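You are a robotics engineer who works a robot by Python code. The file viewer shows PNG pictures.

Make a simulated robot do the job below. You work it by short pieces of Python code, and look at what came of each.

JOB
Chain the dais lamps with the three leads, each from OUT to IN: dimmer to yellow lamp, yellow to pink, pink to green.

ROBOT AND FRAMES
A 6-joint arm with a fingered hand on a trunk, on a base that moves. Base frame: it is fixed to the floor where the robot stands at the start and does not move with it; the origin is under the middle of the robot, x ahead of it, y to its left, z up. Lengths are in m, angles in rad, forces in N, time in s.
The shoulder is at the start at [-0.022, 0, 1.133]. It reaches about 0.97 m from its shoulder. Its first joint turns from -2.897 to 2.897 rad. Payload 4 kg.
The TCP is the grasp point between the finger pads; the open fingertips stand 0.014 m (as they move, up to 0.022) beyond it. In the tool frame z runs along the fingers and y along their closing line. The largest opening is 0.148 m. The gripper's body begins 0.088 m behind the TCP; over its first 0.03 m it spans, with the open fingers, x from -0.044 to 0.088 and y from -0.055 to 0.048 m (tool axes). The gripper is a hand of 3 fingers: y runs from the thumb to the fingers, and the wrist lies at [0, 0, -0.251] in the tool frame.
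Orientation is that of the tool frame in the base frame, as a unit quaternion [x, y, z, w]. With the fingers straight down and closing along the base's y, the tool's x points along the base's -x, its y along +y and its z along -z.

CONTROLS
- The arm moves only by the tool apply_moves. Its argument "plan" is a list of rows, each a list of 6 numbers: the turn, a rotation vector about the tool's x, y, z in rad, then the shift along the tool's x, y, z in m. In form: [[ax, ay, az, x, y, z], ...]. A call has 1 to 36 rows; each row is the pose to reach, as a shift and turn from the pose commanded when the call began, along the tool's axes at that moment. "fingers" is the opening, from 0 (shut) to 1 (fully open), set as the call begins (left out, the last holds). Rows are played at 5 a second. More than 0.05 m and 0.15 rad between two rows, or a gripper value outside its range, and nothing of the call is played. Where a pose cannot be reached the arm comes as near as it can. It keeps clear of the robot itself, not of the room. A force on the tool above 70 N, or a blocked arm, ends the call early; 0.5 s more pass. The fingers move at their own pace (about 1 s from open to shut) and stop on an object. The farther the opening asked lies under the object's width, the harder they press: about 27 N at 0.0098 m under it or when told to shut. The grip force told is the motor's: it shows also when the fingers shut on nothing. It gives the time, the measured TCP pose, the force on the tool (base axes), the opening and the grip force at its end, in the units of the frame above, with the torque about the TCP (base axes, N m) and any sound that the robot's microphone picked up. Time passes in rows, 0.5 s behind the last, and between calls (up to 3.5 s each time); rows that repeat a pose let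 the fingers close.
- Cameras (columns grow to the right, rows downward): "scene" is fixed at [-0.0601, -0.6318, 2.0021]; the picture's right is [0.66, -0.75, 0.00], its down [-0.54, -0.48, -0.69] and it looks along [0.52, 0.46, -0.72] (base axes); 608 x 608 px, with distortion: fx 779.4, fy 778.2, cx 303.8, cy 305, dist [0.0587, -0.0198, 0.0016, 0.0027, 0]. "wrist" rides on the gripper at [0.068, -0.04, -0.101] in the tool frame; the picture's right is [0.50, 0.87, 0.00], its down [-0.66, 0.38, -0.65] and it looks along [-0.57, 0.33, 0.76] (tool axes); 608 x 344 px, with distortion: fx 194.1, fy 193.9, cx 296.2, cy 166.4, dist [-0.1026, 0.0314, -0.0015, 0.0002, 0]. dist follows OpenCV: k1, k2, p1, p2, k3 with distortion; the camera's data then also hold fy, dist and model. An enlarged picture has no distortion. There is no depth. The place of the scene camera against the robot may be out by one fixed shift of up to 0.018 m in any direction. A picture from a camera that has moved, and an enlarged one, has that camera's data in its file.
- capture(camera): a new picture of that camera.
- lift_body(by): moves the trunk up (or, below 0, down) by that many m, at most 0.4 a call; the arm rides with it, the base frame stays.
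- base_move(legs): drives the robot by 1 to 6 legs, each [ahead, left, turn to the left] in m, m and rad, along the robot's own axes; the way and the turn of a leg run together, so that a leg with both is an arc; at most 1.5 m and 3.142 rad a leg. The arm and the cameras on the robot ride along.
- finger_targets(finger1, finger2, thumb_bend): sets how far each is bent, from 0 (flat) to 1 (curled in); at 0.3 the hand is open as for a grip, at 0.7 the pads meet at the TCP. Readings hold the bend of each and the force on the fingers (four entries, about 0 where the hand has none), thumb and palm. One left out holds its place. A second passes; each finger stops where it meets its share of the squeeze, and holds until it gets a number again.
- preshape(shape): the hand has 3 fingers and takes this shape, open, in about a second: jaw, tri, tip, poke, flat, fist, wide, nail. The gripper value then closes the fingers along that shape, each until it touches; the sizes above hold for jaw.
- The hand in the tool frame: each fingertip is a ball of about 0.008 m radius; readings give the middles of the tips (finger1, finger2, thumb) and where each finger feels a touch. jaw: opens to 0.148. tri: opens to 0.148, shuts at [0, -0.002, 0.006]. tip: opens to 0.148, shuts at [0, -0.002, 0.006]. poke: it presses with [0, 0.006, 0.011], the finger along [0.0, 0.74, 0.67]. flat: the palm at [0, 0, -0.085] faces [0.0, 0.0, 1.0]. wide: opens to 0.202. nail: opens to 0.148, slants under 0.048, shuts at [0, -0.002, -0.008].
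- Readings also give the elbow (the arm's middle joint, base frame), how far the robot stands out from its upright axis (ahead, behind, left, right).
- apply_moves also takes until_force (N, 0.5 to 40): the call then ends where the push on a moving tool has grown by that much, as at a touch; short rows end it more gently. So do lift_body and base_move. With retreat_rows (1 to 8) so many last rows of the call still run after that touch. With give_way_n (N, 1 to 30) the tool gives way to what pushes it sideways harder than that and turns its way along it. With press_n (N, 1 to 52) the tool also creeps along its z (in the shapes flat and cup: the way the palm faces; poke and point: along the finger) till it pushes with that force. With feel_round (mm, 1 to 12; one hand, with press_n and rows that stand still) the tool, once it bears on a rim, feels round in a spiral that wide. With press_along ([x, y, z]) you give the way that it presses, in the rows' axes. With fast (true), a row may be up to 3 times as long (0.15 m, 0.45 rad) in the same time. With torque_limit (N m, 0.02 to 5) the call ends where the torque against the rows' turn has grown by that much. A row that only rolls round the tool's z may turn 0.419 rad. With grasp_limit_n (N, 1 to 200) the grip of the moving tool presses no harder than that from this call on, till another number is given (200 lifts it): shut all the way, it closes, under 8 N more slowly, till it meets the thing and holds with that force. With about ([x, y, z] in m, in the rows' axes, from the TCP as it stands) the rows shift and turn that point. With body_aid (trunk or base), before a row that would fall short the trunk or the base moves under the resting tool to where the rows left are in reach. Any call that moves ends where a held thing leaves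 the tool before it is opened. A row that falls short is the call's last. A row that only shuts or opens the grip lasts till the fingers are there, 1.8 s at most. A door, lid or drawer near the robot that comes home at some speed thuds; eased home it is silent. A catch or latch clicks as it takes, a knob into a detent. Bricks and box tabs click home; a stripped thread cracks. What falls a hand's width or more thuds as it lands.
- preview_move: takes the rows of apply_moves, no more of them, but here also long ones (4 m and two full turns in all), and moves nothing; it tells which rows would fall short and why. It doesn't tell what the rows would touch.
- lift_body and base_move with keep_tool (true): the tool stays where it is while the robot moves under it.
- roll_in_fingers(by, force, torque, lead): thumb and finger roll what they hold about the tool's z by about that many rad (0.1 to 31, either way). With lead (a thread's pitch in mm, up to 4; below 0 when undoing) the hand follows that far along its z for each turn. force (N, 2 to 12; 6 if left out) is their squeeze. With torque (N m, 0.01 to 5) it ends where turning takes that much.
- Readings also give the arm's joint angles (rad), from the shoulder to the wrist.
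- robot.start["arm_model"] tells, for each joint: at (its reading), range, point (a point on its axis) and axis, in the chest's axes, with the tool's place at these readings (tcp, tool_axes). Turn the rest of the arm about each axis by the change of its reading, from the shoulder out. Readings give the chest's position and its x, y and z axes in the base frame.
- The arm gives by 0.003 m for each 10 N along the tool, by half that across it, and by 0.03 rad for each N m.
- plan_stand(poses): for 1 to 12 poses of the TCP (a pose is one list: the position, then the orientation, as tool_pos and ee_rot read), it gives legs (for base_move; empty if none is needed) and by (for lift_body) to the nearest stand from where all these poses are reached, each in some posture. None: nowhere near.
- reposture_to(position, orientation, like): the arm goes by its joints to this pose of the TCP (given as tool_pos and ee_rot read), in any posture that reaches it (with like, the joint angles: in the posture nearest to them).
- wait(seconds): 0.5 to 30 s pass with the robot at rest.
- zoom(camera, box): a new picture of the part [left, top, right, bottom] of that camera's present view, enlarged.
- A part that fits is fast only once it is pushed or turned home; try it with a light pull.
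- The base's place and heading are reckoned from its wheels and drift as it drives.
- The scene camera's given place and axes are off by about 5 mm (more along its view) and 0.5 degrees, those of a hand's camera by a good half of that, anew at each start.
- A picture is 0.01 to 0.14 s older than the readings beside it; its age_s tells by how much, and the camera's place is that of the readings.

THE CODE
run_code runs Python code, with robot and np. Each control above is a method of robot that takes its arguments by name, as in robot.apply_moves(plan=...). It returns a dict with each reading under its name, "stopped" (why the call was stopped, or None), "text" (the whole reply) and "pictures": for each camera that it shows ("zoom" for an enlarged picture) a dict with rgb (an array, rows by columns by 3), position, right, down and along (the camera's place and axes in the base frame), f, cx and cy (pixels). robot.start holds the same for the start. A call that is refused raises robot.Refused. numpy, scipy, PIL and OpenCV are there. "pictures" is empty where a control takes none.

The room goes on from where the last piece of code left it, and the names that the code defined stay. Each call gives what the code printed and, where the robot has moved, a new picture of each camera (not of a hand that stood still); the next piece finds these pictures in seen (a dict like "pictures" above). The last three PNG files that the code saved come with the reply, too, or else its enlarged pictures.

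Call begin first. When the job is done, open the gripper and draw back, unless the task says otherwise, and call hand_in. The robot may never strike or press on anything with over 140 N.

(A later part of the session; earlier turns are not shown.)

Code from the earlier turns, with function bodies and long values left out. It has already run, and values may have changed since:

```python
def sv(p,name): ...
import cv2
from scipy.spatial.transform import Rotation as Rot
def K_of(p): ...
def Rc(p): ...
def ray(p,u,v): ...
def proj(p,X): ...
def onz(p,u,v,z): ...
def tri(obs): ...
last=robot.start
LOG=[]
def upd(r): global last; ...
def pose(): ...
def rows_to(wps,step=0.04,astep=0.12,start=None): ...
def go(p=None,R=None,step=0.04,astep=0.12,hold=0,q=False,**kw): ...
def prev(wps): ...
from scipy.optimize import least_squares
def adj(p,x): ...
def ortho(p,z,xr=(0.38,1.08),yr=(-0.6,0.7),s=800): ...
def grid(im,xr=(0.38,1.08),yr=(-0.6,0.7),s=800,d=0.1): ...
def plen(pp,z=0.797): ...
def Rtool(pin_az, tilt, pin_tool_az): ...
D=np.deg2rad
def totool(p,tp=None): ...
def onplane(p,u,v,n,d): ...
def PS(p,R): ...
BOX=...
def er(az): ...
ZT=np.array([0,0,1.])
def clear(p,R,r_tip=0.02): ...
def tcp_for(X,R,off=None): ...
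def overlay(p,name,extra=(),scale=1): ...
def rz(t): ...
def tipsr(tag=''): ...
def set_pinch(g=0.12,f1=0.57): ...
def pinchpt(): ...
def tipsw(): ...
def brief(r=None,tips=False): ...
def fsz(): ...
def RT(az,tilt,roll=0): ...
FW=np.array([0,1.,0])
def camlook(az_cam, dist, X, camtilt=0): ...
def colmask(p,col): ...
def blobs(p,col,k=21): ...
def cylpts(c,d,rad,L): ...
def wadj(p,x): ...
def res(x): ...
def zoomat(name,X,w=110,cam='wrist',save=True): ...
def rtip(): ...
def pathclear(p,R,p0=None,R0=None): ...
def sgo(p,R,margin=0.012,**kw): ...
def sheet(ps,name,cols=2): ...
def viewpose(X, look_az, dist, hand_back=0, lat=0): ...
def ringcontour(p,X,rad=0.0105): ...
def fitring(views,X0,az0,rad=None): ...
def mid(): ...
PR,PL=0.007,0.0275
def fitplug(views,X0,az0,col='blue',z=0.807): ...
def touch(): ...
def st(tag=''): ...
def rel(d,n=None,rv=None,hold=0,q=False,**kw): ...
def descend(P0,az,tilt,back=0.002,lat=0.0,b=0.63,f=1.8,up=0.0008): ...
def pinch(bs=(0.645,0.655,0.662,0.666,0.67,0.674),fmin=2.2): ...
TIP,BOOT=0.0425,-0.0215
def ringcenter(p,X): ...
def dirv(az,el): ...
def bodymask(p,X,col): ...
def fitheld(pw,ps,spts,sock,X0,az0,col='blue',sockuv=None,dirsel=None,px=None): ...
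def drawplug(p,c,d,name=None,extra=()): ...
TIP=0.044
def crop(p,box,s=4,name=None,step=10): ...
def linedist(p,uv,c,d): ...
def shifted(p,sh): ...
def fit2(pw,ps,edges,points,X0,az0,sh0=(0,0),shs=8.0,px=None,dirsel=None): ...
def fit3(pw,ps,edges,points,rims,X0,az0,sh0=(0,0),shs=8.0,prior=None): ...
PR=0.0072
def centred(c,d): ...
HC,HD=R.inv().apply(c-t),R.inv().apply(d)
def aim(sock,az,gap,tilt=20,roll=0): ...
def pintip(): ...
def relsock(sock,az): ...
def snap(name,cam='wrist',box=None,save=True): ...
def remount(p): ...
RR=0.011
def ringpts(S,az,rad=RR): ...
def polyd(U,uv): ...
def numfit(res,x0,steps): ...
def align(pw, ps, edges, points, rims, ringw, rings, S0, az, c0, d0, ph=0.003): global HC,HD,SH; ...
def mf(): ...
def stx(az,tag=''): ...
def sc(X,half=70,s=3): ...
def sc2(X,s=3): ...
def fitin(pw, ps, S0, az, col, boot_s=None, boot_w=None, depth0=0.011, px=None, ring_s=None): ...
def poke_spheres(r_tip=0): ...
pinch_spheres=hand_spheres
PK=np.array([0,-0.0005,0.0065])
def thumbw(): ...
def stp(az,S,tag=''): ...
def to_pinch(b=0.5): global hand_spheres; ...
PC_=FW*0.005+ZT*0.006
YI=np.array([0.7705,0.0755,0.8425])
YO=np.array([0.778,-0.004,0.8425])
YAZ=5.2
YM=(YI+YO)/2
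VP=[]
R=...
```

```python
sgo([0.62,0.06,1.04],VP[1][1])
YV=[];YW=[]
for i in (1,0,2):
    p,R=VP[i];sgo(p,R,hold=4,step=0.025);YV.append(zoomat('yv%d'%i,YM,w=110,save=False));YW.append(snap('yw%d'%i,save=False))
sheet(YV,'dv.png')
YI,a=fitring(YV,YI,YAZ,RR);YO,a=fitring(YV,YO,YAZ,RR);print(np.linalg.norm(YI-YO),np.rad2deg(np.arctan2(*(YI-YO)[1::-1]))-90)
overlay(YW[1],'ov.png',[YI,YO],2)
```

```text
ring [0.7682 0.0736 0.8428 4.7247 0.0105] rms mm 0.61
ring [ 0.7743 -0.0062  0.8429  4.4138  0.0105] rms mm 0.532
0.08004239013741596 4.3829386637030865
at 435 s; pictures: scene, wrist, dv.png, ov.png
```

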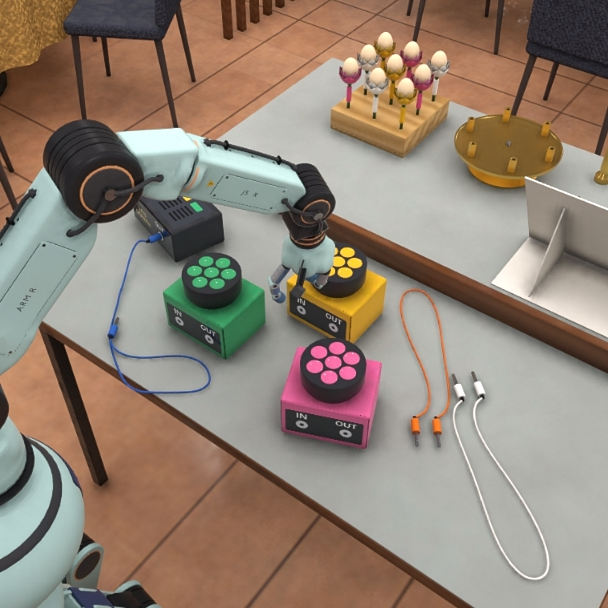

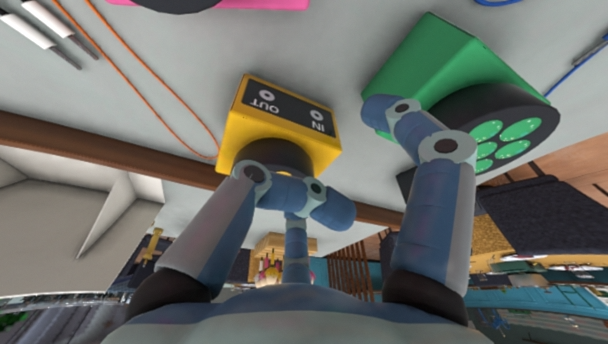

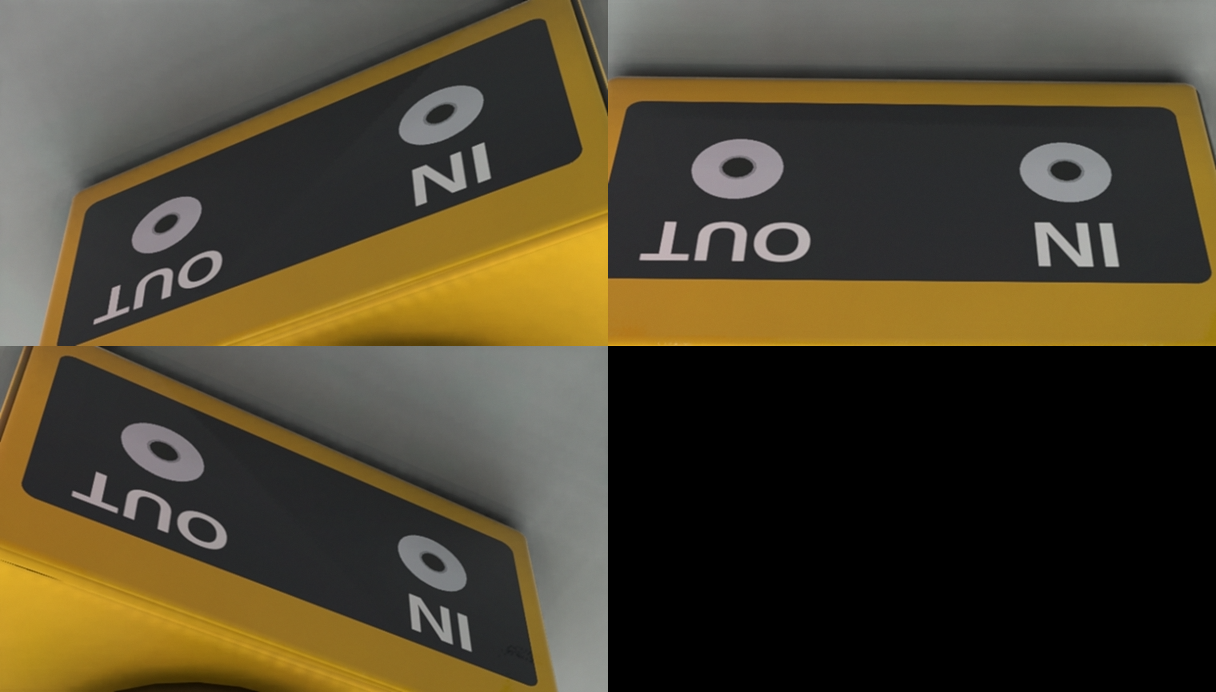

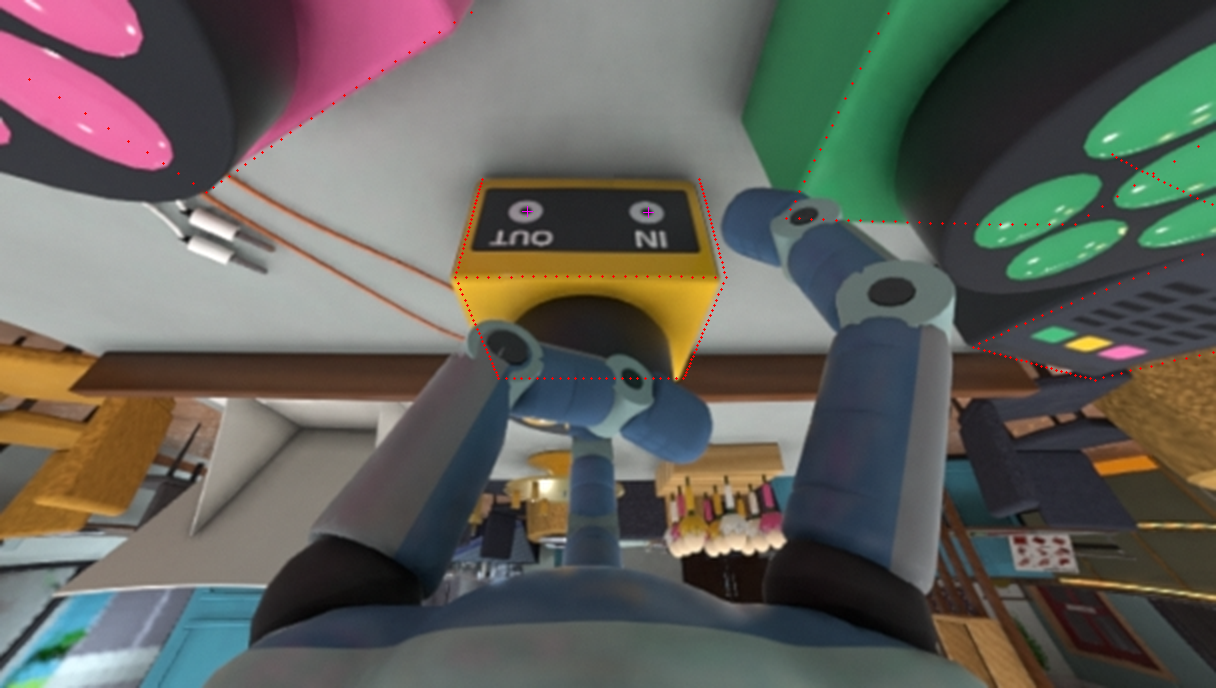

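```python
YAZ=4.5;BOX['yellow']['c']=list((YI+YO)[:2]/2);BOX['yellow']['az']=YAZ
def minclear(p,R,r=0.018,skip=()):
    o={k:v for k,v in clear(p,R,r).items() if k not in skip and k!='table'}
    return min([(v[0],k,v[1]) for k,v in o.items()]+[(0.04,'','')])
for nm,S in(('IN',YI),('OUT',YO)):
    hand_spheres=pinch_spheres
    for tilt in (15,20):
        print(nm,'pinch tilt',tilt,[(roll,min(minclear(tcp_for(S-er(YAZ)*g,RT(YAZ,tilt,roll)),RT(YAZ,tilt,roll),0.022) for g in(0.056,0.033))) for roll in(-30,-20,-10,0,10,20,30)])
    hand_spheres=poke_spheres
    for tilt in (25,35,45):
        print(nm,'poke tilt',tilt,[(roll,min(minclear(S-er(YAZ)*g-RT(YAZ,tilt,roll).apply(PK),RT(YAZ,tilt,roll)) for g in(0.068,0.042))) for roll in(-40,-30,-20,-10,0,10,20,30)])
hand_spheres=pinch_spheres
```

```text
IN pinch tilt 15 [(-30, (-0.0473, 'green', 'cam')), (-20, (-0.0375, 'green', 'cam')), (-10, (-0.0246, 'green', 'cam')), (0, (-0.009, 'green', 'cam')), (10, (0.0089, 'green', 'cam')), (20, (0.0165, 'yellow', 'th')), (30, (0.0107, 'pink', 'palm'))]
IN pinch tilt 20 [(-30, (-0.0414, 'green', 'cam')), (-20, (-0.0332, 'green', 'cam')), (-10, (-0.0219, 'green', 'cam')), (0, (-0.0078, 'green', 'cam')), (10, (0.0085, 'green', 'cam')), (20, (0.0202, 'pink', 'palm')), (30, (0.0045, 'pink', 'palm'))]
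IN poke tilt 25 [(-40, (-0.0564, 'green', 'cam')), (-30, (-0.0374, 'green', 'cam')), (-20, (-0.0287, 'green', 'cam')), (-10, (-0.0186, 'green', 'cam')), (0, (-0.0056, 'green', 'cam')), (10, (0.0097, 'green', 'cam')), (20, (0.0174, 'pink', 'palm')), (30, (0.0008, 'pink', 'palm'))]
IN poke tilt 35 [(-40, (-0.0495, 'green', 'cam')), (-30, (-0.0495, 'green', 'cam')), (-20, (-0.0349, 'green', 'cam')), (-10, (-0.0195, 'green', 'cam')), (0, (-0.0058, 'green', 'cam')), (10, (0.0059, 'green', 'cam')), (20, (0.0138, 'pink', 'palm')), (30, (-0.0021, 'pink', 'palm'))]
IN poke tilt 45 [(-40, (-0.0388, 'green', 'cam')), (-30, (-0.0388, 'green', 'cam')), (-20, (-0.0388, 'green', 'cam')), (-10, (-0.0377, 'green', 'cam')), (0, (-0.0243, 'green', 'cam')), (10, (-0.0124, 'green', 'cam')), (20, (-0.0006, 'green', 'cam')), (30, (-0.006, 'pink', 'palm'))]
OUT pinch tilt 15 [(-30, (0.007, 'green', 'cam')), (-20, (0.01, 'pink', 'th')), (-10, (0.0042, 'pink', 'th')), (0, (0.0003, 'pink', 'th')), (10, (-0.0062, 'pink', 'palm')), (20, (-0.0217, 'pink', 'palm')), (30, (-0.0341, 'pink', 'palm'))]
OUT pinch tilt 20 [(-30, (0.0105, 'green', 'cam')), (-20, (0.006, 'pink', 'th')), (-10, (-0.0001, 'pink', 'th')), (0, (-0.0038, 'pink', 'th')), (10, (-0.011, 'pink', 'palm')), (20, (-0.0268, 'pink', 'palm')), (30, (-0.0402, 'pink', 'palm'))]
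OUT poke tilt 25 [(-40, (0.0028, 'pink', 'th')), (-30, (-0.0008, 'pink', 'th')), (-20, (-0.0048, 'pink', 'th')), (-10, (-0.009, 'pink', 'th')), (0, (-0.0117, 'pink', 'th')), (10, (-0.0179, 'pink', 'th')), (20, (-0.0337, 'pink', 'palm')), (30, (-0.0487, 'pink', 'palm'))]
OUT poke tilt 35 [(-40, (-0.0033, 'pink', 'th')), (-30, (-0.0054, 'pink', 'th')), (-20, (-0.0076, 'pink', 'th')), (-10, (-0.0099, 'pink', 'th')), (0, (-0.0124, 'pink', 'th')), (10, (-0.0195, 'pink', 'palm')), (20, (-0.0361, 'pink', 'palm')), (30, (-0.0515, 'pink', 'palm'))]
OUT poke tilt 45 [(-40, (-0.0087, 'pink', 'th')), (-30, (-0.0094, 'pink', 'th')), (-20, (-0.0101, 'pink', 'th')), (-10, (-0.0132, 'pink', 'palm')), (0, (-0.0148, 'pink', 'palm')), (10, (-0.0179, 'pink', 'palm')), (20, (-0.0352, 'pink', 'palm')), (30, (-0.0468, 'pink', 'palm'))]
at 435 s; pictures: none, as the robot has not moved
```

```python
sgo([0.66,0.05,1.05],RT(20,15));sgo([0.50,0.30,1.03],RT(40,20));sgo([0.485,0.335,0.875],RT(40,20),step=0.02,hold=4)
robot.finger_targets(finger1=0.5,finger2=0.5);upd(robot.wait(seconds=0.5))
p=zoomat('g1',[0.492,0.345,0.807],w=140)
print([(c.round(),onz(p,*c,0.807)) for c,px in blobs(p,'blue',k=35)])
def blobs(p,col,k=35):
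    m=colmask(p,col).astype(np.uint8);mo=cv2.morphologyEx(m,cv2.MORPH_OPEN,cv2.getStructuringElement(cv2.MORPH_ELLIPSE,(k,k)))
    m2=cv2.dilate(mo,np.ones((7,7),np.uint8))&m
    n,l,st_,c=cv2.connectedComponentsWithStats(m2);return [(c[i],np.argwhere(l==i)[:,::-1].astype(float)) for i in range(1,n) if st_[i,4]>400]
RP,AZ=fitplug([p],np.array([0.492,0.345,0.807]),40)
crop(drawplug(p,RP,er(AZ)),(0,0,608,344),2,'g1.png');
```

```text
[(array([307., 182.]), array([0.493 , 0.3449, 0.807 ]))]
plug [ 0.4934  0.3448 38.0207] rms px 4.42
at 444 s; pictures: scene, wrist, g1.png
```

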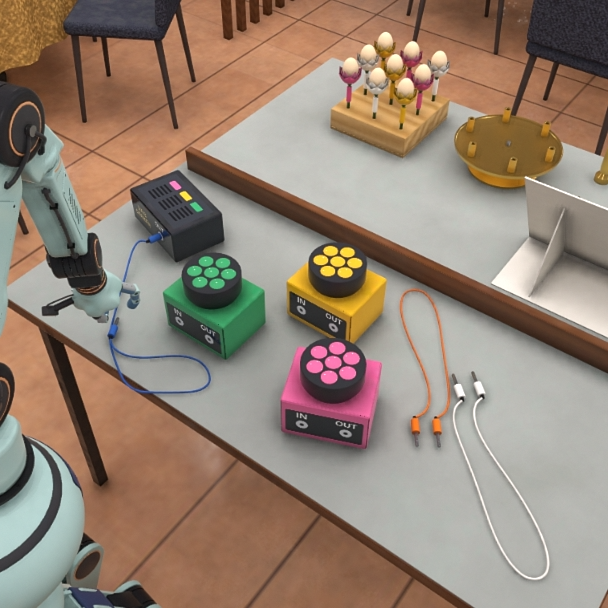

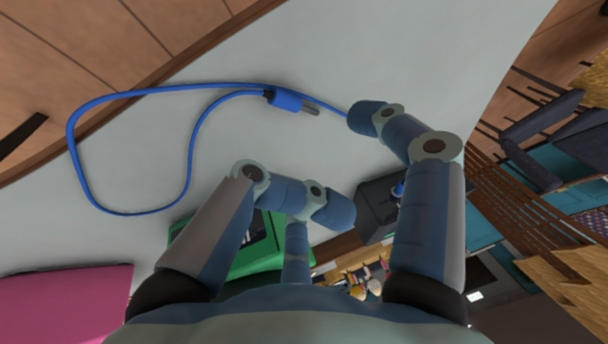

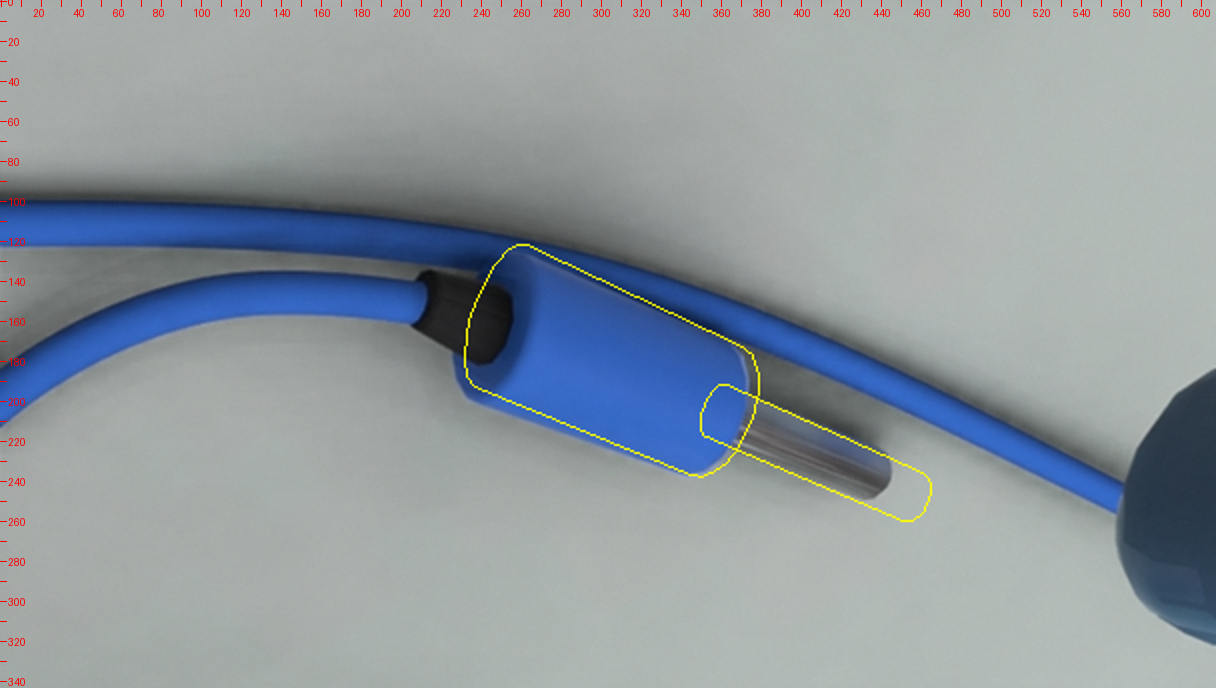

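```python
def fitlying(p,edges,rims,points,X0,az0):
    def res(x):
        c,d=x[:3],dirv(x[3],x[4]);out=[(abs(linedist(p,uv,c,d))-rad)/0.0002 for uv,rad in edges]
        out+=[polyd(proj(p,cylpts(c+d*s,d,PR,0)[:48]),uv)/2 for s,uv in rims]
        for s,uv in points: out+=list((proj(p,c+d*s)-uv)/3)
        low=min(c[2]-abs(d[2])*PL/2-PR*np.hypot(d[0],d[1]),(c+d*(TIP-0.002))[2]-0.003)
        return np.r_[out,(low-0.8)/0.0005]
    s=numfit(res,np.r_[X0,az0,-3],[1e-4]*3+[.2,.2]);print(s.x,np.round(s.fun,1));return s.x[:3],s.x[3],s.x[4]
RP,AZ,EL=fitlying(p,[((245,203),PR),((335,234),PR),((275,129),PR),((360,169),PR),((375,226.5),0.003),((425,247),0.003),((380,200),0.003),((430,221),0.003)],[(-PL/2,(226,180)),(-PL/2,(243,134)),(PL/2,(373,200)),(PL/2,(362,229))],[(TIP,(441,237)),(BOOT,(211,148))],RP,AZ)
R=RT(AZ,14);print(clear(tcp_for(RP,R),R,0.026))
descend(RP,AZ,14,back=0.002,lat=-0.001,b=0.61)
zoomat('g1',mid(),w=140);
```

```text
[ 0.4909  0.3438  0.81   35.7902 -9.1209] [ 1.2  0.3  1.7 -0.  -1.2  0.3 -0.3 -0.4 -0.6  0.8  0.2 -1.  -0.7  0.4  1.5  0.3  0.6]
{'table': (0.0021, 'f2')}
Traceback (most recent call last):
  File "code73", line 12, in <module>
    descend(RP,AZ,14,back=0.002,lat=-0.001,b=0.61)
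    ~~~~~~~^^^^^^^^^^^^^^^^^^^^^^^^^^^^^^^^^^^^^^^
  File "code44", line 5, in descend
    sgo(tcp_for(G+ZT*0.028,R),R,step=0.02,hold=3,margin=0.008)
    ~~~^^^^^^^^^^^^^^^^^^^^^^^^^^^^^^^^^^^^^^^^^^^^^^^^^^^^^^^
  File "code32", line 26, in sgo
    if not pv.startswith('every row'): raise Exception(pv)
                                       ^^^^^^^^^^^^^^^^^^^
Exception: would fall short: row 1 (row 1: joint 6 at its end (1 is at the shoulder); short by 0.025 m and 0.105 rad; another posture of the arm reaches the last pose; with body_aid the robot looks for a place from which the rows are in reach)
fingertips at the last pose, as now bent (base frame): [[0.478, 0.363, 0.839], [0.503, 0.327, 0.839], [0.495, 0.349, 0.886]]
at 445 s; pictures: scene, wrist
```

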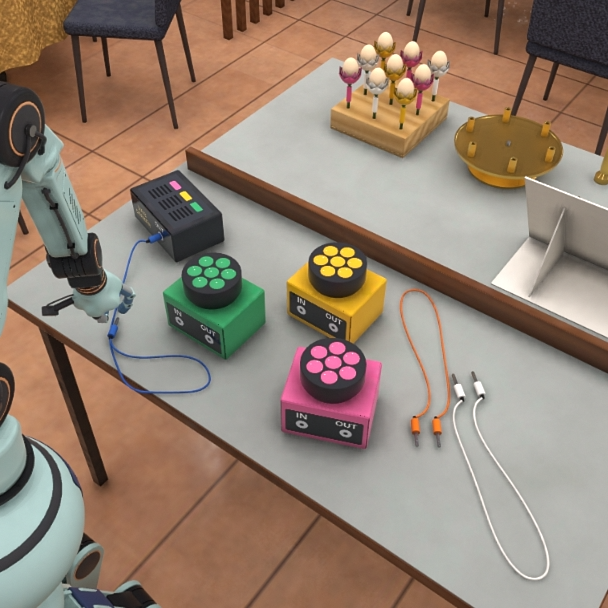

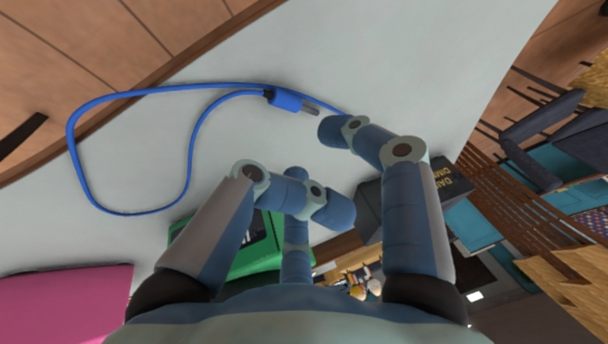

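```python
for r in LOG[-60:]:
    if 'joint angles' in r and r['time']>395: print(r['time'],r['tool_pos'],r['joint angles'])
print(robot.start['arm_model']['range'])
```

```text
395.3 [0.5807, 0.4194, 0.9594] [-0.597, 0.356, 0.0, 2.093, -0.827, 0.237, 1.012]
397.4 [0.5807, 0.4193, 0.9594] [-0.597, 0.356, 0.0, 2.093, -0.829, 0.237, 1.012]
400.6 [0.5807, 0.4193, 0.9594] [-0.597, 0.356, 0.0, 2.093, -0.829, 0.237, 1.012]
403.0 [0.5293, 0.3711, 0.9186] [-0.386, 0.356, 0.0, 2.225, 0.808, 0.237, -1.445]
404.9 [0.5293, 0.3712, 0.9185] [-0.386, 0.356, 0.0, 2.225, 0.806, 0.237, -1.442]
406.7 [0.6114, 0.3947, 0.8665] [-0.422, 0.635, 0.0, 1.812, 0.101, 0.436, -0.625]
408.8 [0.6122, 0.3935, 0.8226] [-0.422, 0.73, 0.0, 1.794, 0.101, 0.354, -0.63]
411.2 [0.6121, 0.395, 0.816] [-0.421, 0.747, 0.0, 1.791, 0.105, 0.342, -0.634]
411.9 [0.6127, 0.3933, 0.8156] [-0.421, 0.744, 0.0, 1.792, 0.105, 0.342, -0.634]
415.0 [0.5645, 0.429, 0.8168] [-0.529, 0.714, 0.0, 1.888, 0.026, 0.272, -0.456]
418.7 [0.5268, 0.3658, 0.8165] [-0.442, 0.628, 0.0, 2.112, 0.215, 0.14, -0.728]
420.0 [0.5314, 0.3619, 0.8454] [-0.435, 0.559, 0.0, 2.117, 0.155, 0.206, -0.675]
422.8 [0.5419, 0.3819, 0.911] [-0.403, 0.401, 0.0, 2.169, 0.75, 0.239, -1.368]
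424.4 [0.4715, 0.3304, 0.9019] [-0.41, 0.305, 0.0, 2.409, 0.691, 0.101, -1.15]
425.9 [0.4717, 0.3305, 0.9018] [-0.41, 0.305, 0.0, 2.407, 0.689, 0.101, -1.148]
427.1 [0.5022, 0.2991, 1.0175] [-0.333, 0.023, 0.0, 2.299, 0.126, 0.459, -0.476]
429.1 [0.6193, 0.0589, 1.0406] [0.178, 0.23, 0.0, 1.888, -0.016, 0.737, -0.857]
431.2 [0.7094, 0.0595, 0.9984] [0.145, 0.485, 0.0, 1.602, -0.031, 0.757, -0.812]
432.8 [0.7077, 0.029, 0.9751] [0.248, 0.492, 0.0, 1.684, 0.202, 0.607, -1.532]
434.7 [0.7083, 0.0017, 1.0016] [0.318, 0.536, 0.0, 1.499, 0.225, 0.876, -2.016]
437.3 [0.6617, 0.0492, 1.0518] [0.269, 0.286, 0.0, 1.778, 0.26, 0.757, -0.78]
439.3 [0.4953, 0.3016, 1.0337] [-0.326, -0.054, 0.0, 2.36, 0.229, 0.401, -0.574]
442.2 [0.4891, 0.3329, 0.8723] [-0.401, 0.405, 0.0, 2.428, 2.712, 0.147, -3.016]
443.6 [0.4891, 0.3329, 0.8723] [-0.401, 0.403, 0.0, 2.428, 2.712, 0.147, -3.016]
445.0 [0.4891, 0.333, 0.8723] [-0.401, 0.403, 0.0, 2.428, 2.712, 0.147, -3.016]
[[-2.86234, 2.86234], [-1.46608, 2.05949], [0.0, 0.0], [0.03491, 2.56563], [-2.86234, 2.86234], [-2.00713, 2.00713], [-3.00197, 3.00197]]
at 445 s; pictures: none, as the robot has not moved
```

```python
R=RT(40,20);pv=robot.preview_move(plan=rows_to([([0.50,0.30,1.03],R)],0.03,0.1));print(pv['text'][:200])
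go([0.50,0.30,1.03],R,step=0.015,q=True);print(last['joint angles'],pose()[0])
r=upd(robot.lift_body(by=-0.13,keep_tool=True));print(r['text'])
```

```text
every row is in reach
fingertips at the last pose, as now bent (base frame): [[0.494, 0.325, 1.029], [0.523, 0.292, 1.029], [0.509, 0.309, 1.076]]
[-0.319, -0.045, 0.0, 2.363, 0.244, 0.387, -0.592] [0.4984 0.3003 1.0291]
time: 450.1
tool_pos: [0.498, 0.3009, 1.0301]
ee_rot: [0.418, 0.891, 0.159, 0.073]
force: [0.5, 0.0, 0.0]
ft_torque: [-0.01, -0.01, -0.04]
width: 0.0368
finger_force: 0.1
shape: fingers
bend: [0.61, 0.61, 1.0]
finger forces: [0.0, 0.1, 0.0, 0.0, 0.0, 0.0]
fingertips: [[0.021, 0.012, 0.0065], [-0.0225, 0.0114, 0.0053], [0.0004, 0.0294, -0.0378]]
joint angles: [-0.344, -0.271, 0.0, 2.105, 0.084, 0.794, -0.414]
elbow: [0.1248, 0.1265, 1.38]
trunk travel left (down, up): [-0.152, 0.165]
robot x, y, heading: [0.1495, 0.1467, 0.001]
stands out: [0.403, 0.315, 0.352, 0.26]
chest position: [0.0826, 0.1496, 1.0126]
chest axes: [[0.9809, 0.0029, -0.1943], [-0.0029, 1.0, 0.0], [0.1943, 0.0006, 0.9809]]
at 450 s; pictures: scene, wrist
```

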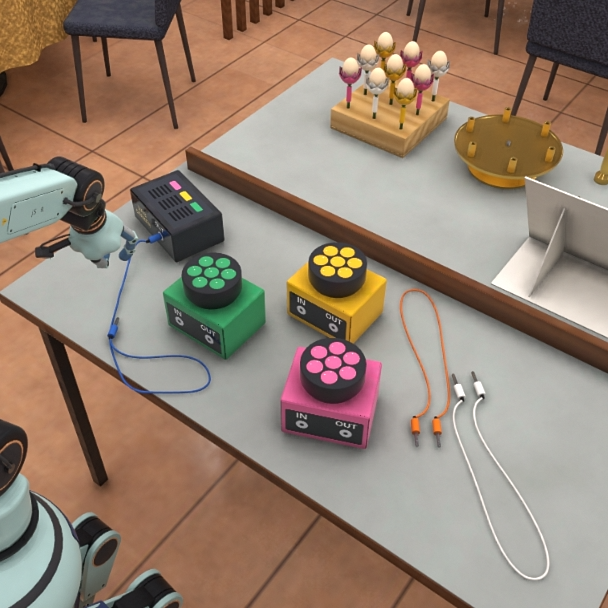

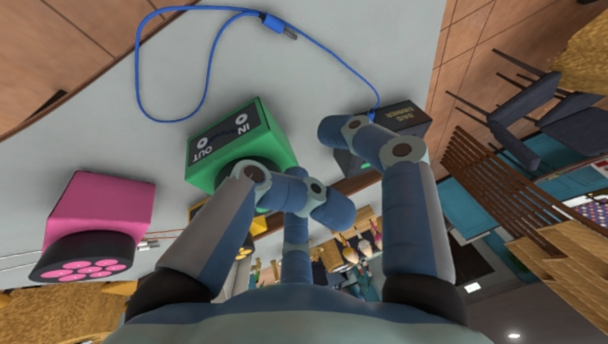

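```python
AM=robot.start['arm_model'];JI=[0,1,3,4,5,6]
def fk(q,chest=None):
    cp,ca=chest or (np.array(last['chest position']),np.array(last['chest axes']).T)
    p=np.array(AM['tcp'],float);M=np.array(AM['tool_axes'],float).T
    for k in range(5,-1,-1):
        j=JI[k];a=np.array(AM['axis'][j]);Rj=Rot.from_rotvec(a/np.linalg.norm(a)*(q[k]-AM['at'][j])).as_matrix();o=np.array(AM['point'][j])
        p=o+Rj@(p-o);M=Rj@M
    return cp+ca@p,Rot.from_matrix(ca@M)
def qnow(): return np.array(last['joint angles'])[JI]
print(fk(qnow())[0],pose()[0],(fk(qnow())[1].inv()*pose()[1]).magnitude())
def ik(p,R,q0,chest=None):
    def res(q):
        a,B=fk(q,chest);return np.r_[a-p,0.3*(B*R.inv()).as_rotvec(),1e-4*(q-q0)]
    s=least_squares(res,q0);return s.x,np.linalg.norm(s.fun[:6])
def simpath(wps,q0=None,chest=None,start=None):
    q=qnow() if q0 is None else q0;pa,Ra=start or pose()
    for pb,Rb in wps:
        pb=np.array(pb,float);rv=(Ra.inv()*Rb).as_rotvec();n=int(max(np.linalg.norm(pb-pa)/0.03,np.linalg.norm(rv)/0.12))+1;m5=9;err=0
        for i in range(1,n+1):
            q,e=ik(pa+(pb-pa)*i/n,Ra*Rot.from_rotvec(rv*i/n),q,chest);m5=min(m5,abs(q[4]));err=max(err,e)
        lo=np.array(AM['range'])[JI];mg=np.minimum(q-lo[:,0],lo[:,1]-q)
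        print(pb.round(3),'q',q.round(2),'min|q5| %.2f'%m5,'err %.3f'%err,'margin %.2f j%d'%(mg.min(),mg.argmin()+1),'clear',pathclear(pb,Rb,pa,Ra));pa,Ra=pb,Rb
    return q
def PW(X,az,tilt,roll=0): R=RT(az,tilt,roll);return tcp_for(X,R),R
simpath([PW(RP+ZT*0.03,AZ,14),PW(RP+ZT*0.002,AZ,14),PW([0.49,0.34,0.88],AZ,14),PW([0.50,0.08,0.92],10,15),PW([0.58,0.055,0.90],YAZ,20,17),PW(YI-er(YAZ)*0.075+ZT*0.02,YAZ,20,17),PW(YI-er(YAZ)*0.03,YAZ,20,17),PW(YI-er(YAZ)*0.06,YAZ,35,17)]);
```

```text
[0.4985 0.301  1.032 ] [0.498  0.3009 1.0301] 0.002527139511808241
[0.483 0.338 0.844] q [-0.47  0.1   2.3  -0.14  0.33 -0.04] min|q5| 0.33 err 0.000 margin 0.27 j3 clear (0.032, 'table', 'f2', np.float64(1.0))
[0.483 0.338 0.816] q [-0.46  0.17  2.31 -0.18  0.25 -0.01] min|q5| 0.25 err 0.000 margin 0.25 j3 clear (0.004, 'table', 'f2', np.float64(1.0))
[0.482 0.334 0.884] q [-0.47  0.    2.27 -0.11  0.46 -0.08] min|q5| 0.32 err 0.000 margin 0.30 j3 clear (0.0096, 'table', 'f1', np.float64(0.08))
[0.49  0.078 0.924] q [ 0.29 -0.15  2.31  0.31  0.58 -0.69] min|q5| 0.46 err 0.000 margin 0.26 j3 clear (1, None)
[0.57  0.053 0.903] q [ 0.46  0.13  2.07  0.79  0.75 -1.06] min|q5| 0.62 err 0.000 margin 0.49 j3 clear (0.0373, 'green', 'f1', np.float64(1.0))
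[0.683 0.066 0.865] q [ 0.33  0.4   1.74  0.73  0.73 -0.87] min|q5| 0.72 err 0.000 margin 0.83 j3 clear (0.0143, 'pink', 'f2', np.float64(0.58))
[0.728 0.07  0.845] q [ 0.3   0.52  1.58  0.69  0.74 -0.8 ] min|q5| 0.73 err 0.000 margin 0.99 j3 clear (0.0171, 'yellow', 'f2', np.float64(1.0))
[0.698 0.068 0.843] q [ 0.34  0.4   1.93  1.39  0.53 -1.52] min|q5| 0.53 err 0.000 margin 0.64 j3 clear (0.0084, 'green', 'cam', np.float64(1.0))
at 450 s; pictures: none, as the robot has not moved
```

```python
robot.finger_targets(finger1=0.5,finger2=0.5)
sgo(*PW(RP+ZT*0.065,AZ,14),step=0.02,hold=4)
p=zoomat('g1',RP,w=140);crop(drawplug(p,RP,dirv(AZ,EL)),(100,40,520,300),2,'g0.png')
descend(RP,AZ,14,back=0.002,lat=-0.001,b=0.61)
zoomat('g1',mid(),w=140);
```

```text
err [-0.0004 -0.0013  0.    ]
  STOP: stopped in row 13: the force on the tool changed by as much as was asked; the commanded po
touch t 461.7 z 0.8129 F [-0.6, 0.2, 1.3] tips [[0.0203, 0.0124, 0.0064], [-0.0204, 0.012, 0.0068]] ff [0.9, 0.1, 0.0] [[0.0221, 0.0069, 0.0148], -, -] stopped in row 13: the force on the tool changed by as much 
up t 463.5 z 0.8148 F [0.0, -0.3, 0.1] tips [[0.0221, 0.013, 0.0057], [-0.0223, 0.0123, 0.0065]] ff [0.1, 0.0, 0.0]  
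[[0.4783 0.3635 0.8123]
 [0.5038 0.3271 0.8115]] G [0.4887 0.3435 0.81  ]
at 464 s; pictures: scene, wrist, g0.png, g1.png
```

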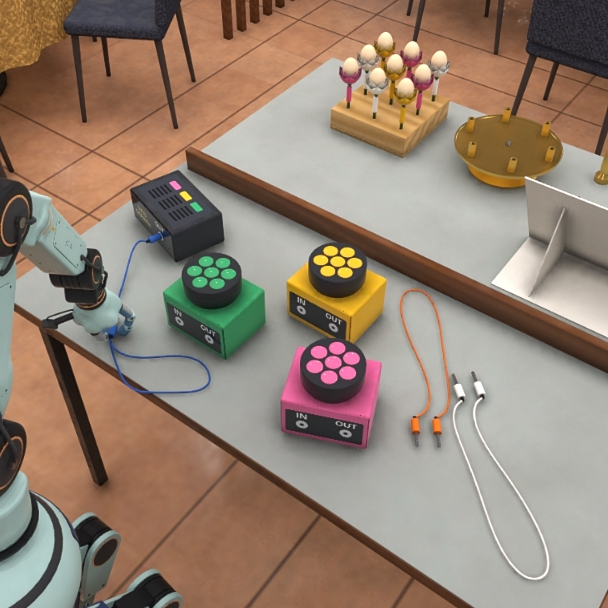

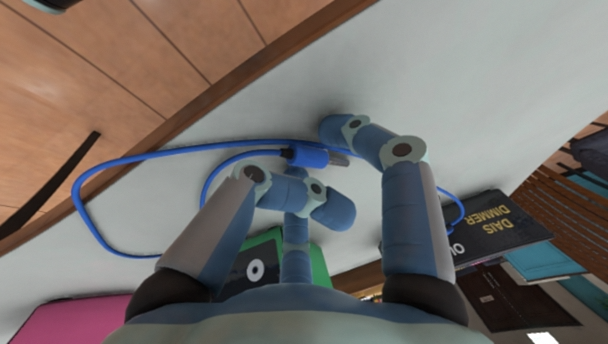

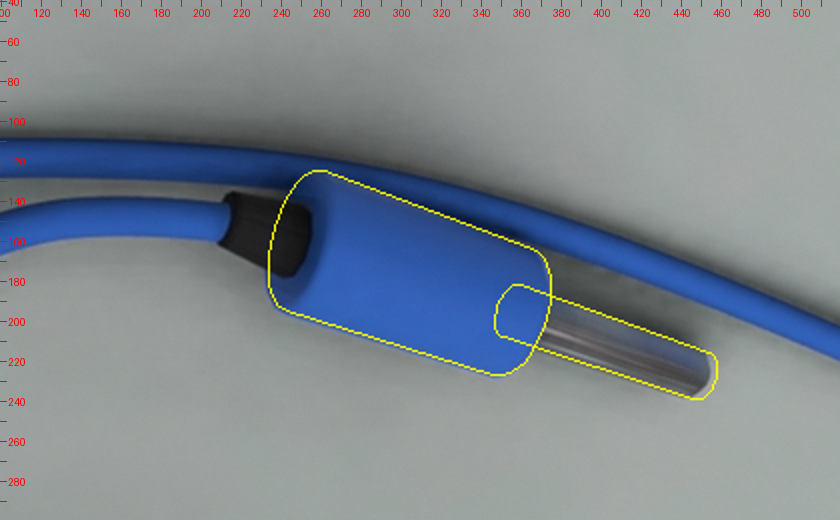

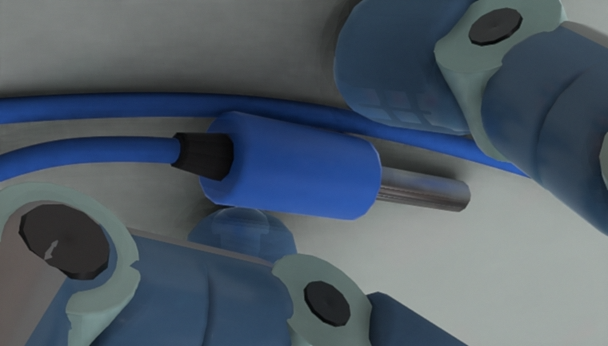

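```python
bq=pinch(bs=(0.625,0.637,0.647,0.655,0.661,0.665,0.669,0.673))
gs=[zoomat('g1',mid(),w=140,save=False)]
rel(ZT*0.012,n=6,hold=2,q=True);st('lift')
gs.append(zoomat('g1',mid(),w=140,save=False));sheet(gs,'g.png')
```

```text
0.625 t 464.6 z 0.8148 F [0.3, -0.6, -0.4] tips [[0.0193, 0.0118, 0.0058], [-0.0197, 0.0111, 0.0067]] ff [0.0, 0.0, 0.0]  
0.637 t 465.5 z 0.8148 F [0.2, 0.6, 1.7] tips [[0.0181, 0.011, 0.006], [-0.0177, 0.01, 0.0064]] ff [0.1, 0.0, 0.0]  
0.647 t 466.3 z 0.8148 F [0.3, -0.1, -0.3] tips [[0.017, 0.0101, 0.0061], [-0.0172, 0.0097, 0.0063]] ff [0.1, 0.1, 0.0]  
0.655 t 467.4 z 0.8149 F [0.1, -0.8, 1.6] tips [[0.0151, 0.0088, 0.0056], [-0.0143, 0.0091, 0.0056]] ff [0.2, 0.2, 0.1]  
0.661 t 468.6 z 0.815 F [0.3, -0.5, 0.5] tips [[0.013, 0.0071, 0.0063], [-0.0137, 0.0066, 0.0053]] ff [4.5, 3.9, 0.0] [[0.0081, 0.0059, 0.0065], [-0.0076, 0.0067, 0.0063], -] 
lift t 470.5 z 0.8248 F [0.6, 0.1, 0.2] tips [[0.0126, 0.01, 0.0052], [-0.0142, 0.0085, 0.005]] ff [3.6, 3.5, 0.0] [[0.007, 0.0094, 0.0063], [-0.0075, 0.0088, 0.0071], -]
at 471 s; pictures: scene, wrist, g.png
```

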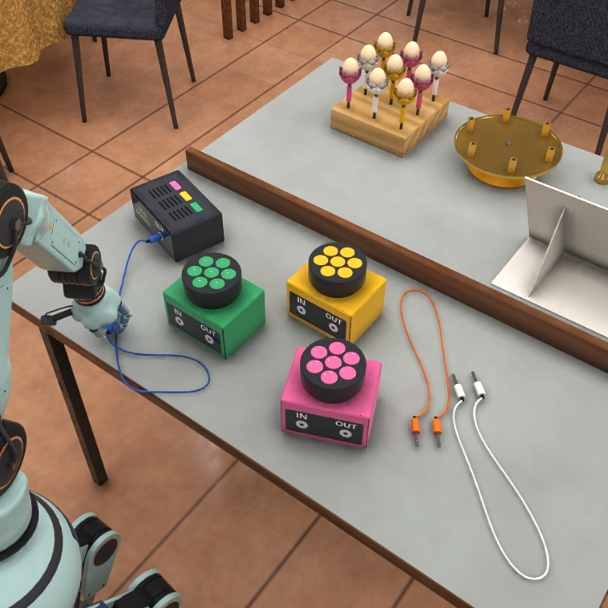

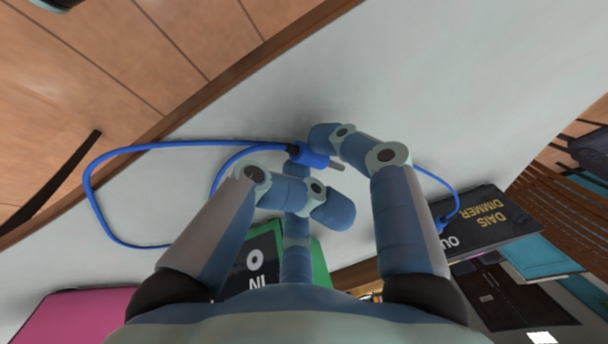

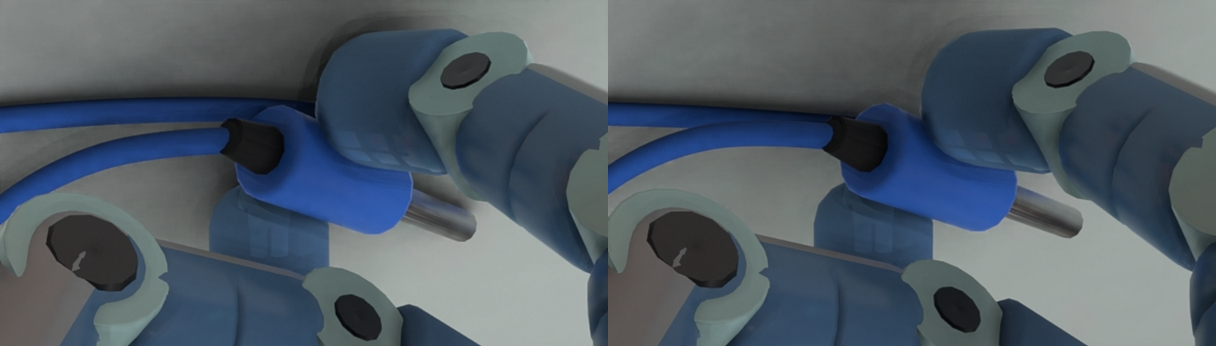

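```python
rel(ZT*0.015,n=6,hold=2,q=True);st('lift')
zoomat('g1',mid(),w=200);zoomat('g2',mid(),w=102,cam='scene');
```

```text
lift t 472.4 z 0.84 F [-0.1, 0.8, -0.7] tips [[0.0126, 0.01, 0.0052], [-0.0142, 0.0085, 0.005]] ff [3.6, 3.5, 0.0] [[0.0067, 0.0094, 0.0061], [-0.0074, 0.0082, 0.0063], -]
at 472 s; pictures: scene, wrist, g1.png, g2.png
```

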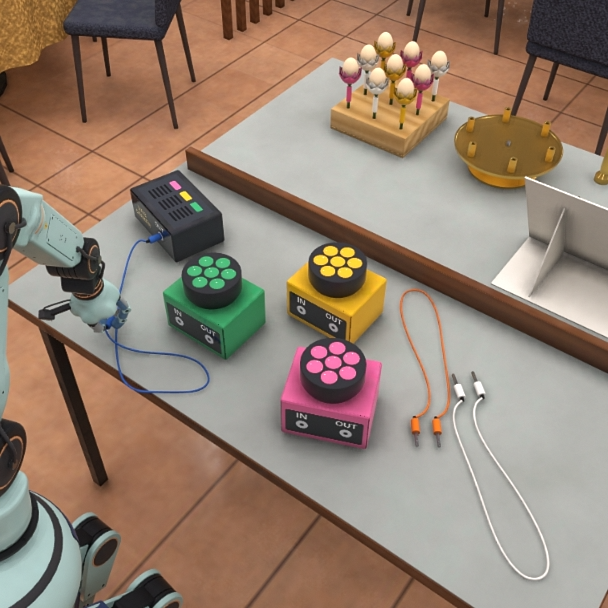

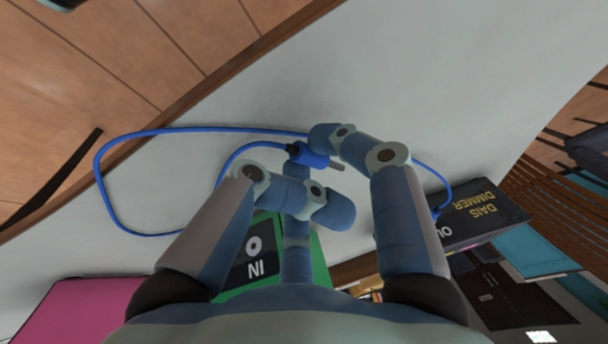

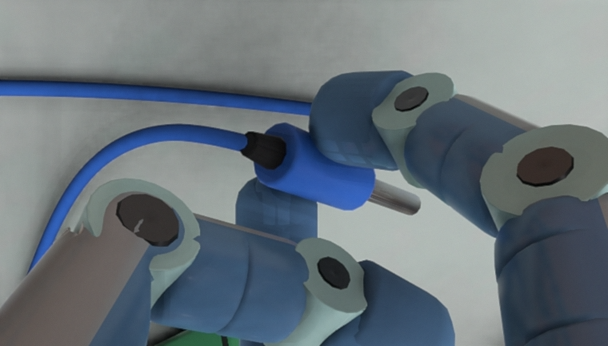

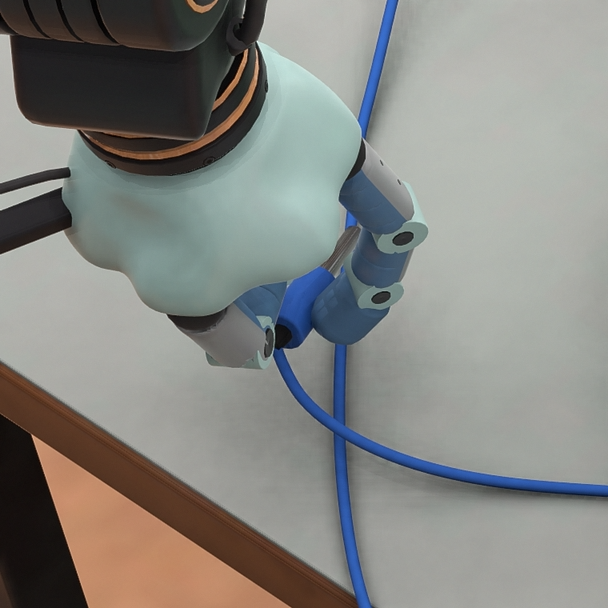

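```python
sgo(*PW([0.495,0.32,0.875],AZ,14),step=0.008,astep=0.04)
sgo(*PW([0.51,0.09,0.89],20,15),step=0.01,astep=0.04);st()
sgo(*PW([0.55,0.05,0.91],15,15,10),step=0.008,astep=0.04,hold=3);st()
p1=zoomat('g1',mid()+er(5)*0.012,w=120);p2=zoomat('g2',mid()+er(5)*0.012,w=102,cam='scene');
crop(p1,(0,0,608,344),2,'g1.png');crop(p2,(200,200,400,400),4,'g2.png');
```

```text
t 478.9 z 0.8919 F [-0.1, -0.1, 0.0] tips [[0.0126, 0.01, 0.0052], [-0.0142, 0.0085, 0.005]] ff [3.6, 3.6, 0.0] [[0.0074, 0.0094, 0.0061], [-0.0087, 0.0095, 0.0057], -] 
 t 481.2 z 0.915 F [0.1, 0.2, -0.3] tips [[0.0126, 0.01, 0.0052], [-0.0142, 0.0085, 0.005]] ff [3.6, 3.6, 0.0] [[0.0072, 0.0088, 0.0061], [-0.0077, 0.0086, 0.0062], -]
at 481 s; pictures: scene, wrist, g1.png, g2.png
```

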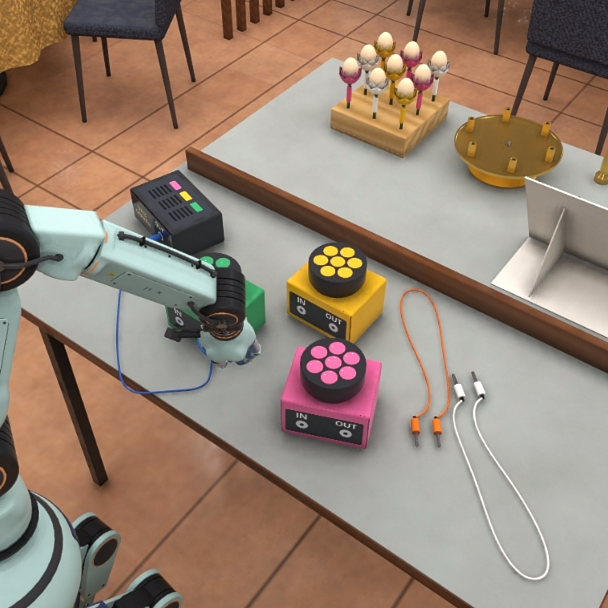

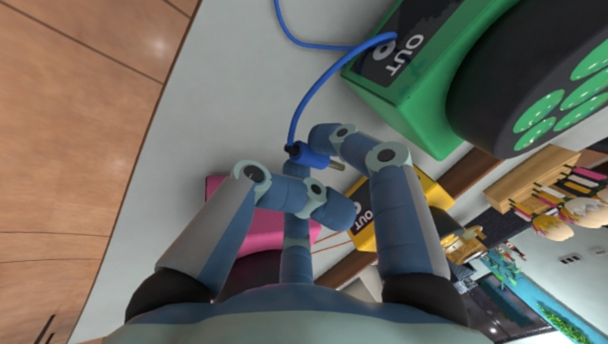

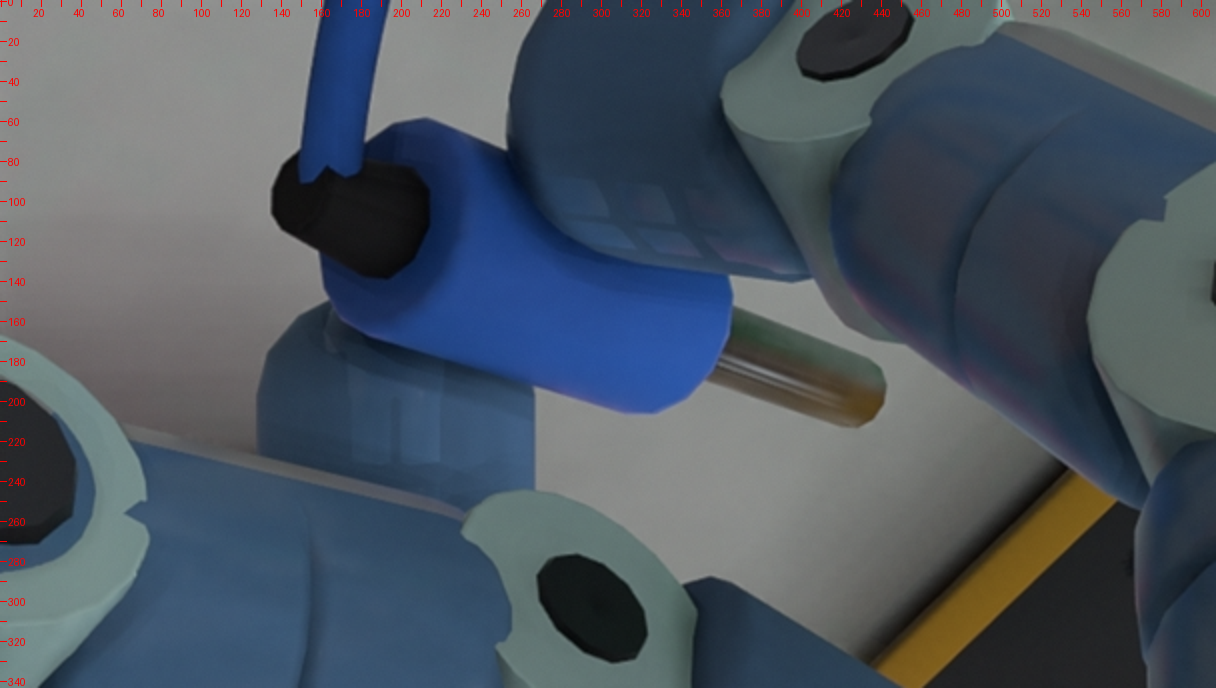

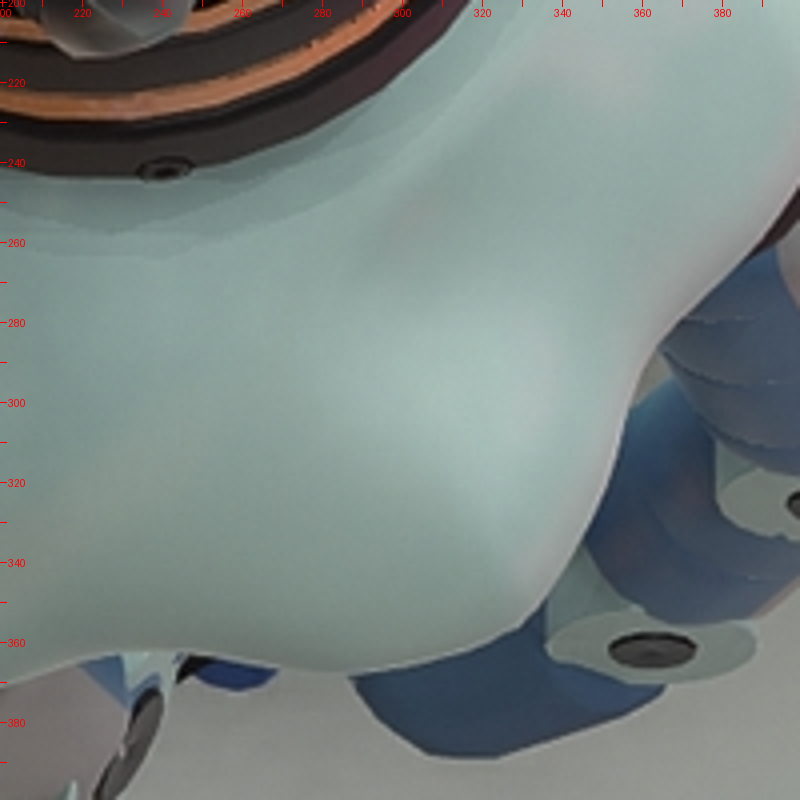

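```python
def fithand(pw,edges,rims,points,ps=None,sedges=(),spoints=(),sh0=(0,0),shs=3):
    global HC,HD
    t,R=pw['tool'];f=np.array(last['fingertips']);m=(f[0]+f[1])/2
    def geo(x):
        hd=np.array([np.sin(D(x[3])),np.cos(D(x[3]))*np.cos(D(x[4])),np.cos(D(x[3]))*np.sin(D(x[4]))]);return x[:3],hd
    def res(x):
        hc,hd=geo(x);c,d=t+R.apply(hc),R.apply(hd)
        out=[(abs(linedist(pw,uv,c,d))-rad)/0.0002 for uv,rad in edges]
        out+=[polyd(proj(pw,cylpts(c+d*s,d,PR,0)[:48]),uv)/2 for s,uv in rims]
        for s,uv in points: out+=list((proj(pw,c+d*s)-uv)/2.5)
        if ps is not None:
            q=shifted(ps,x[5:7]);out+=[(abs(linedist(q,uv,c,d))-rad)/0.0003 for uv,rad in sedges]
            for s,uv in spoints: out+=list((proj(q,c+d*s)-uv)/1.5)
        q=hc+hd*((m-hc)@hd);return np.r_[out,(q[0]-m[0])/0.0006,(x[5:7]-sh0)/shs]
    s=numfit(res,np.r_[m+[0,0,0.002],0,20,sh0],[1e-4]*3+[.2]*4);HC,HD=geo(s.x)
    cov=np.linalg.inv(s.jac.T@s.jac);print('in hand c',HC,'yaw(left+),pitch',s.x[3:5].round(1),'sd',np.sqrt(np.diag(cov))[:5].round(4),'sh',s.x[5:7].round(1));print(' res',s.fun.round(1))
    return t+R.apply(HC),R.apply(HD)
c,d=fithand(p1,[((222,61),PR),((250,74),PR),((185,169),PR),((265,192),PR),((305,204),PR),((368,153),0.003),((425,175),0.003),((356,190),0.003),((415,211),0.003)],
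 [(-PL/2,(161,140)),(-PL/2,(167,157)),(-PL/2,(185,69)),(-PL/2,(203,59)),(PL/2,(366,147)),(PL/2,(360,177)),(PL/2,(342,198))],[(TIP,(436,199)),(BOOT,(152,99))])
crop(drawplug(p1,c,d),(100,20,500,260),3,'g1.png');
```

```text
in hand c [0.0003 0.0123 0.0076] yaw(left+),pitch [-9.1 22.2] sd [0.0004 0.0003 0.0007 0.3949 0.589 ] sh [0. 0.]
 res [ 1.7  0.9  1.4  0.7  0.7  0.7  0.5 -0.3  0.7  0.4 -0.4 -0.1 -0.7 -0.3 -0.2  0.4  0.1 -0.1 -0.  -0.7  2.8  0.   0. ]
at 481 s; pictures: g1.png
```

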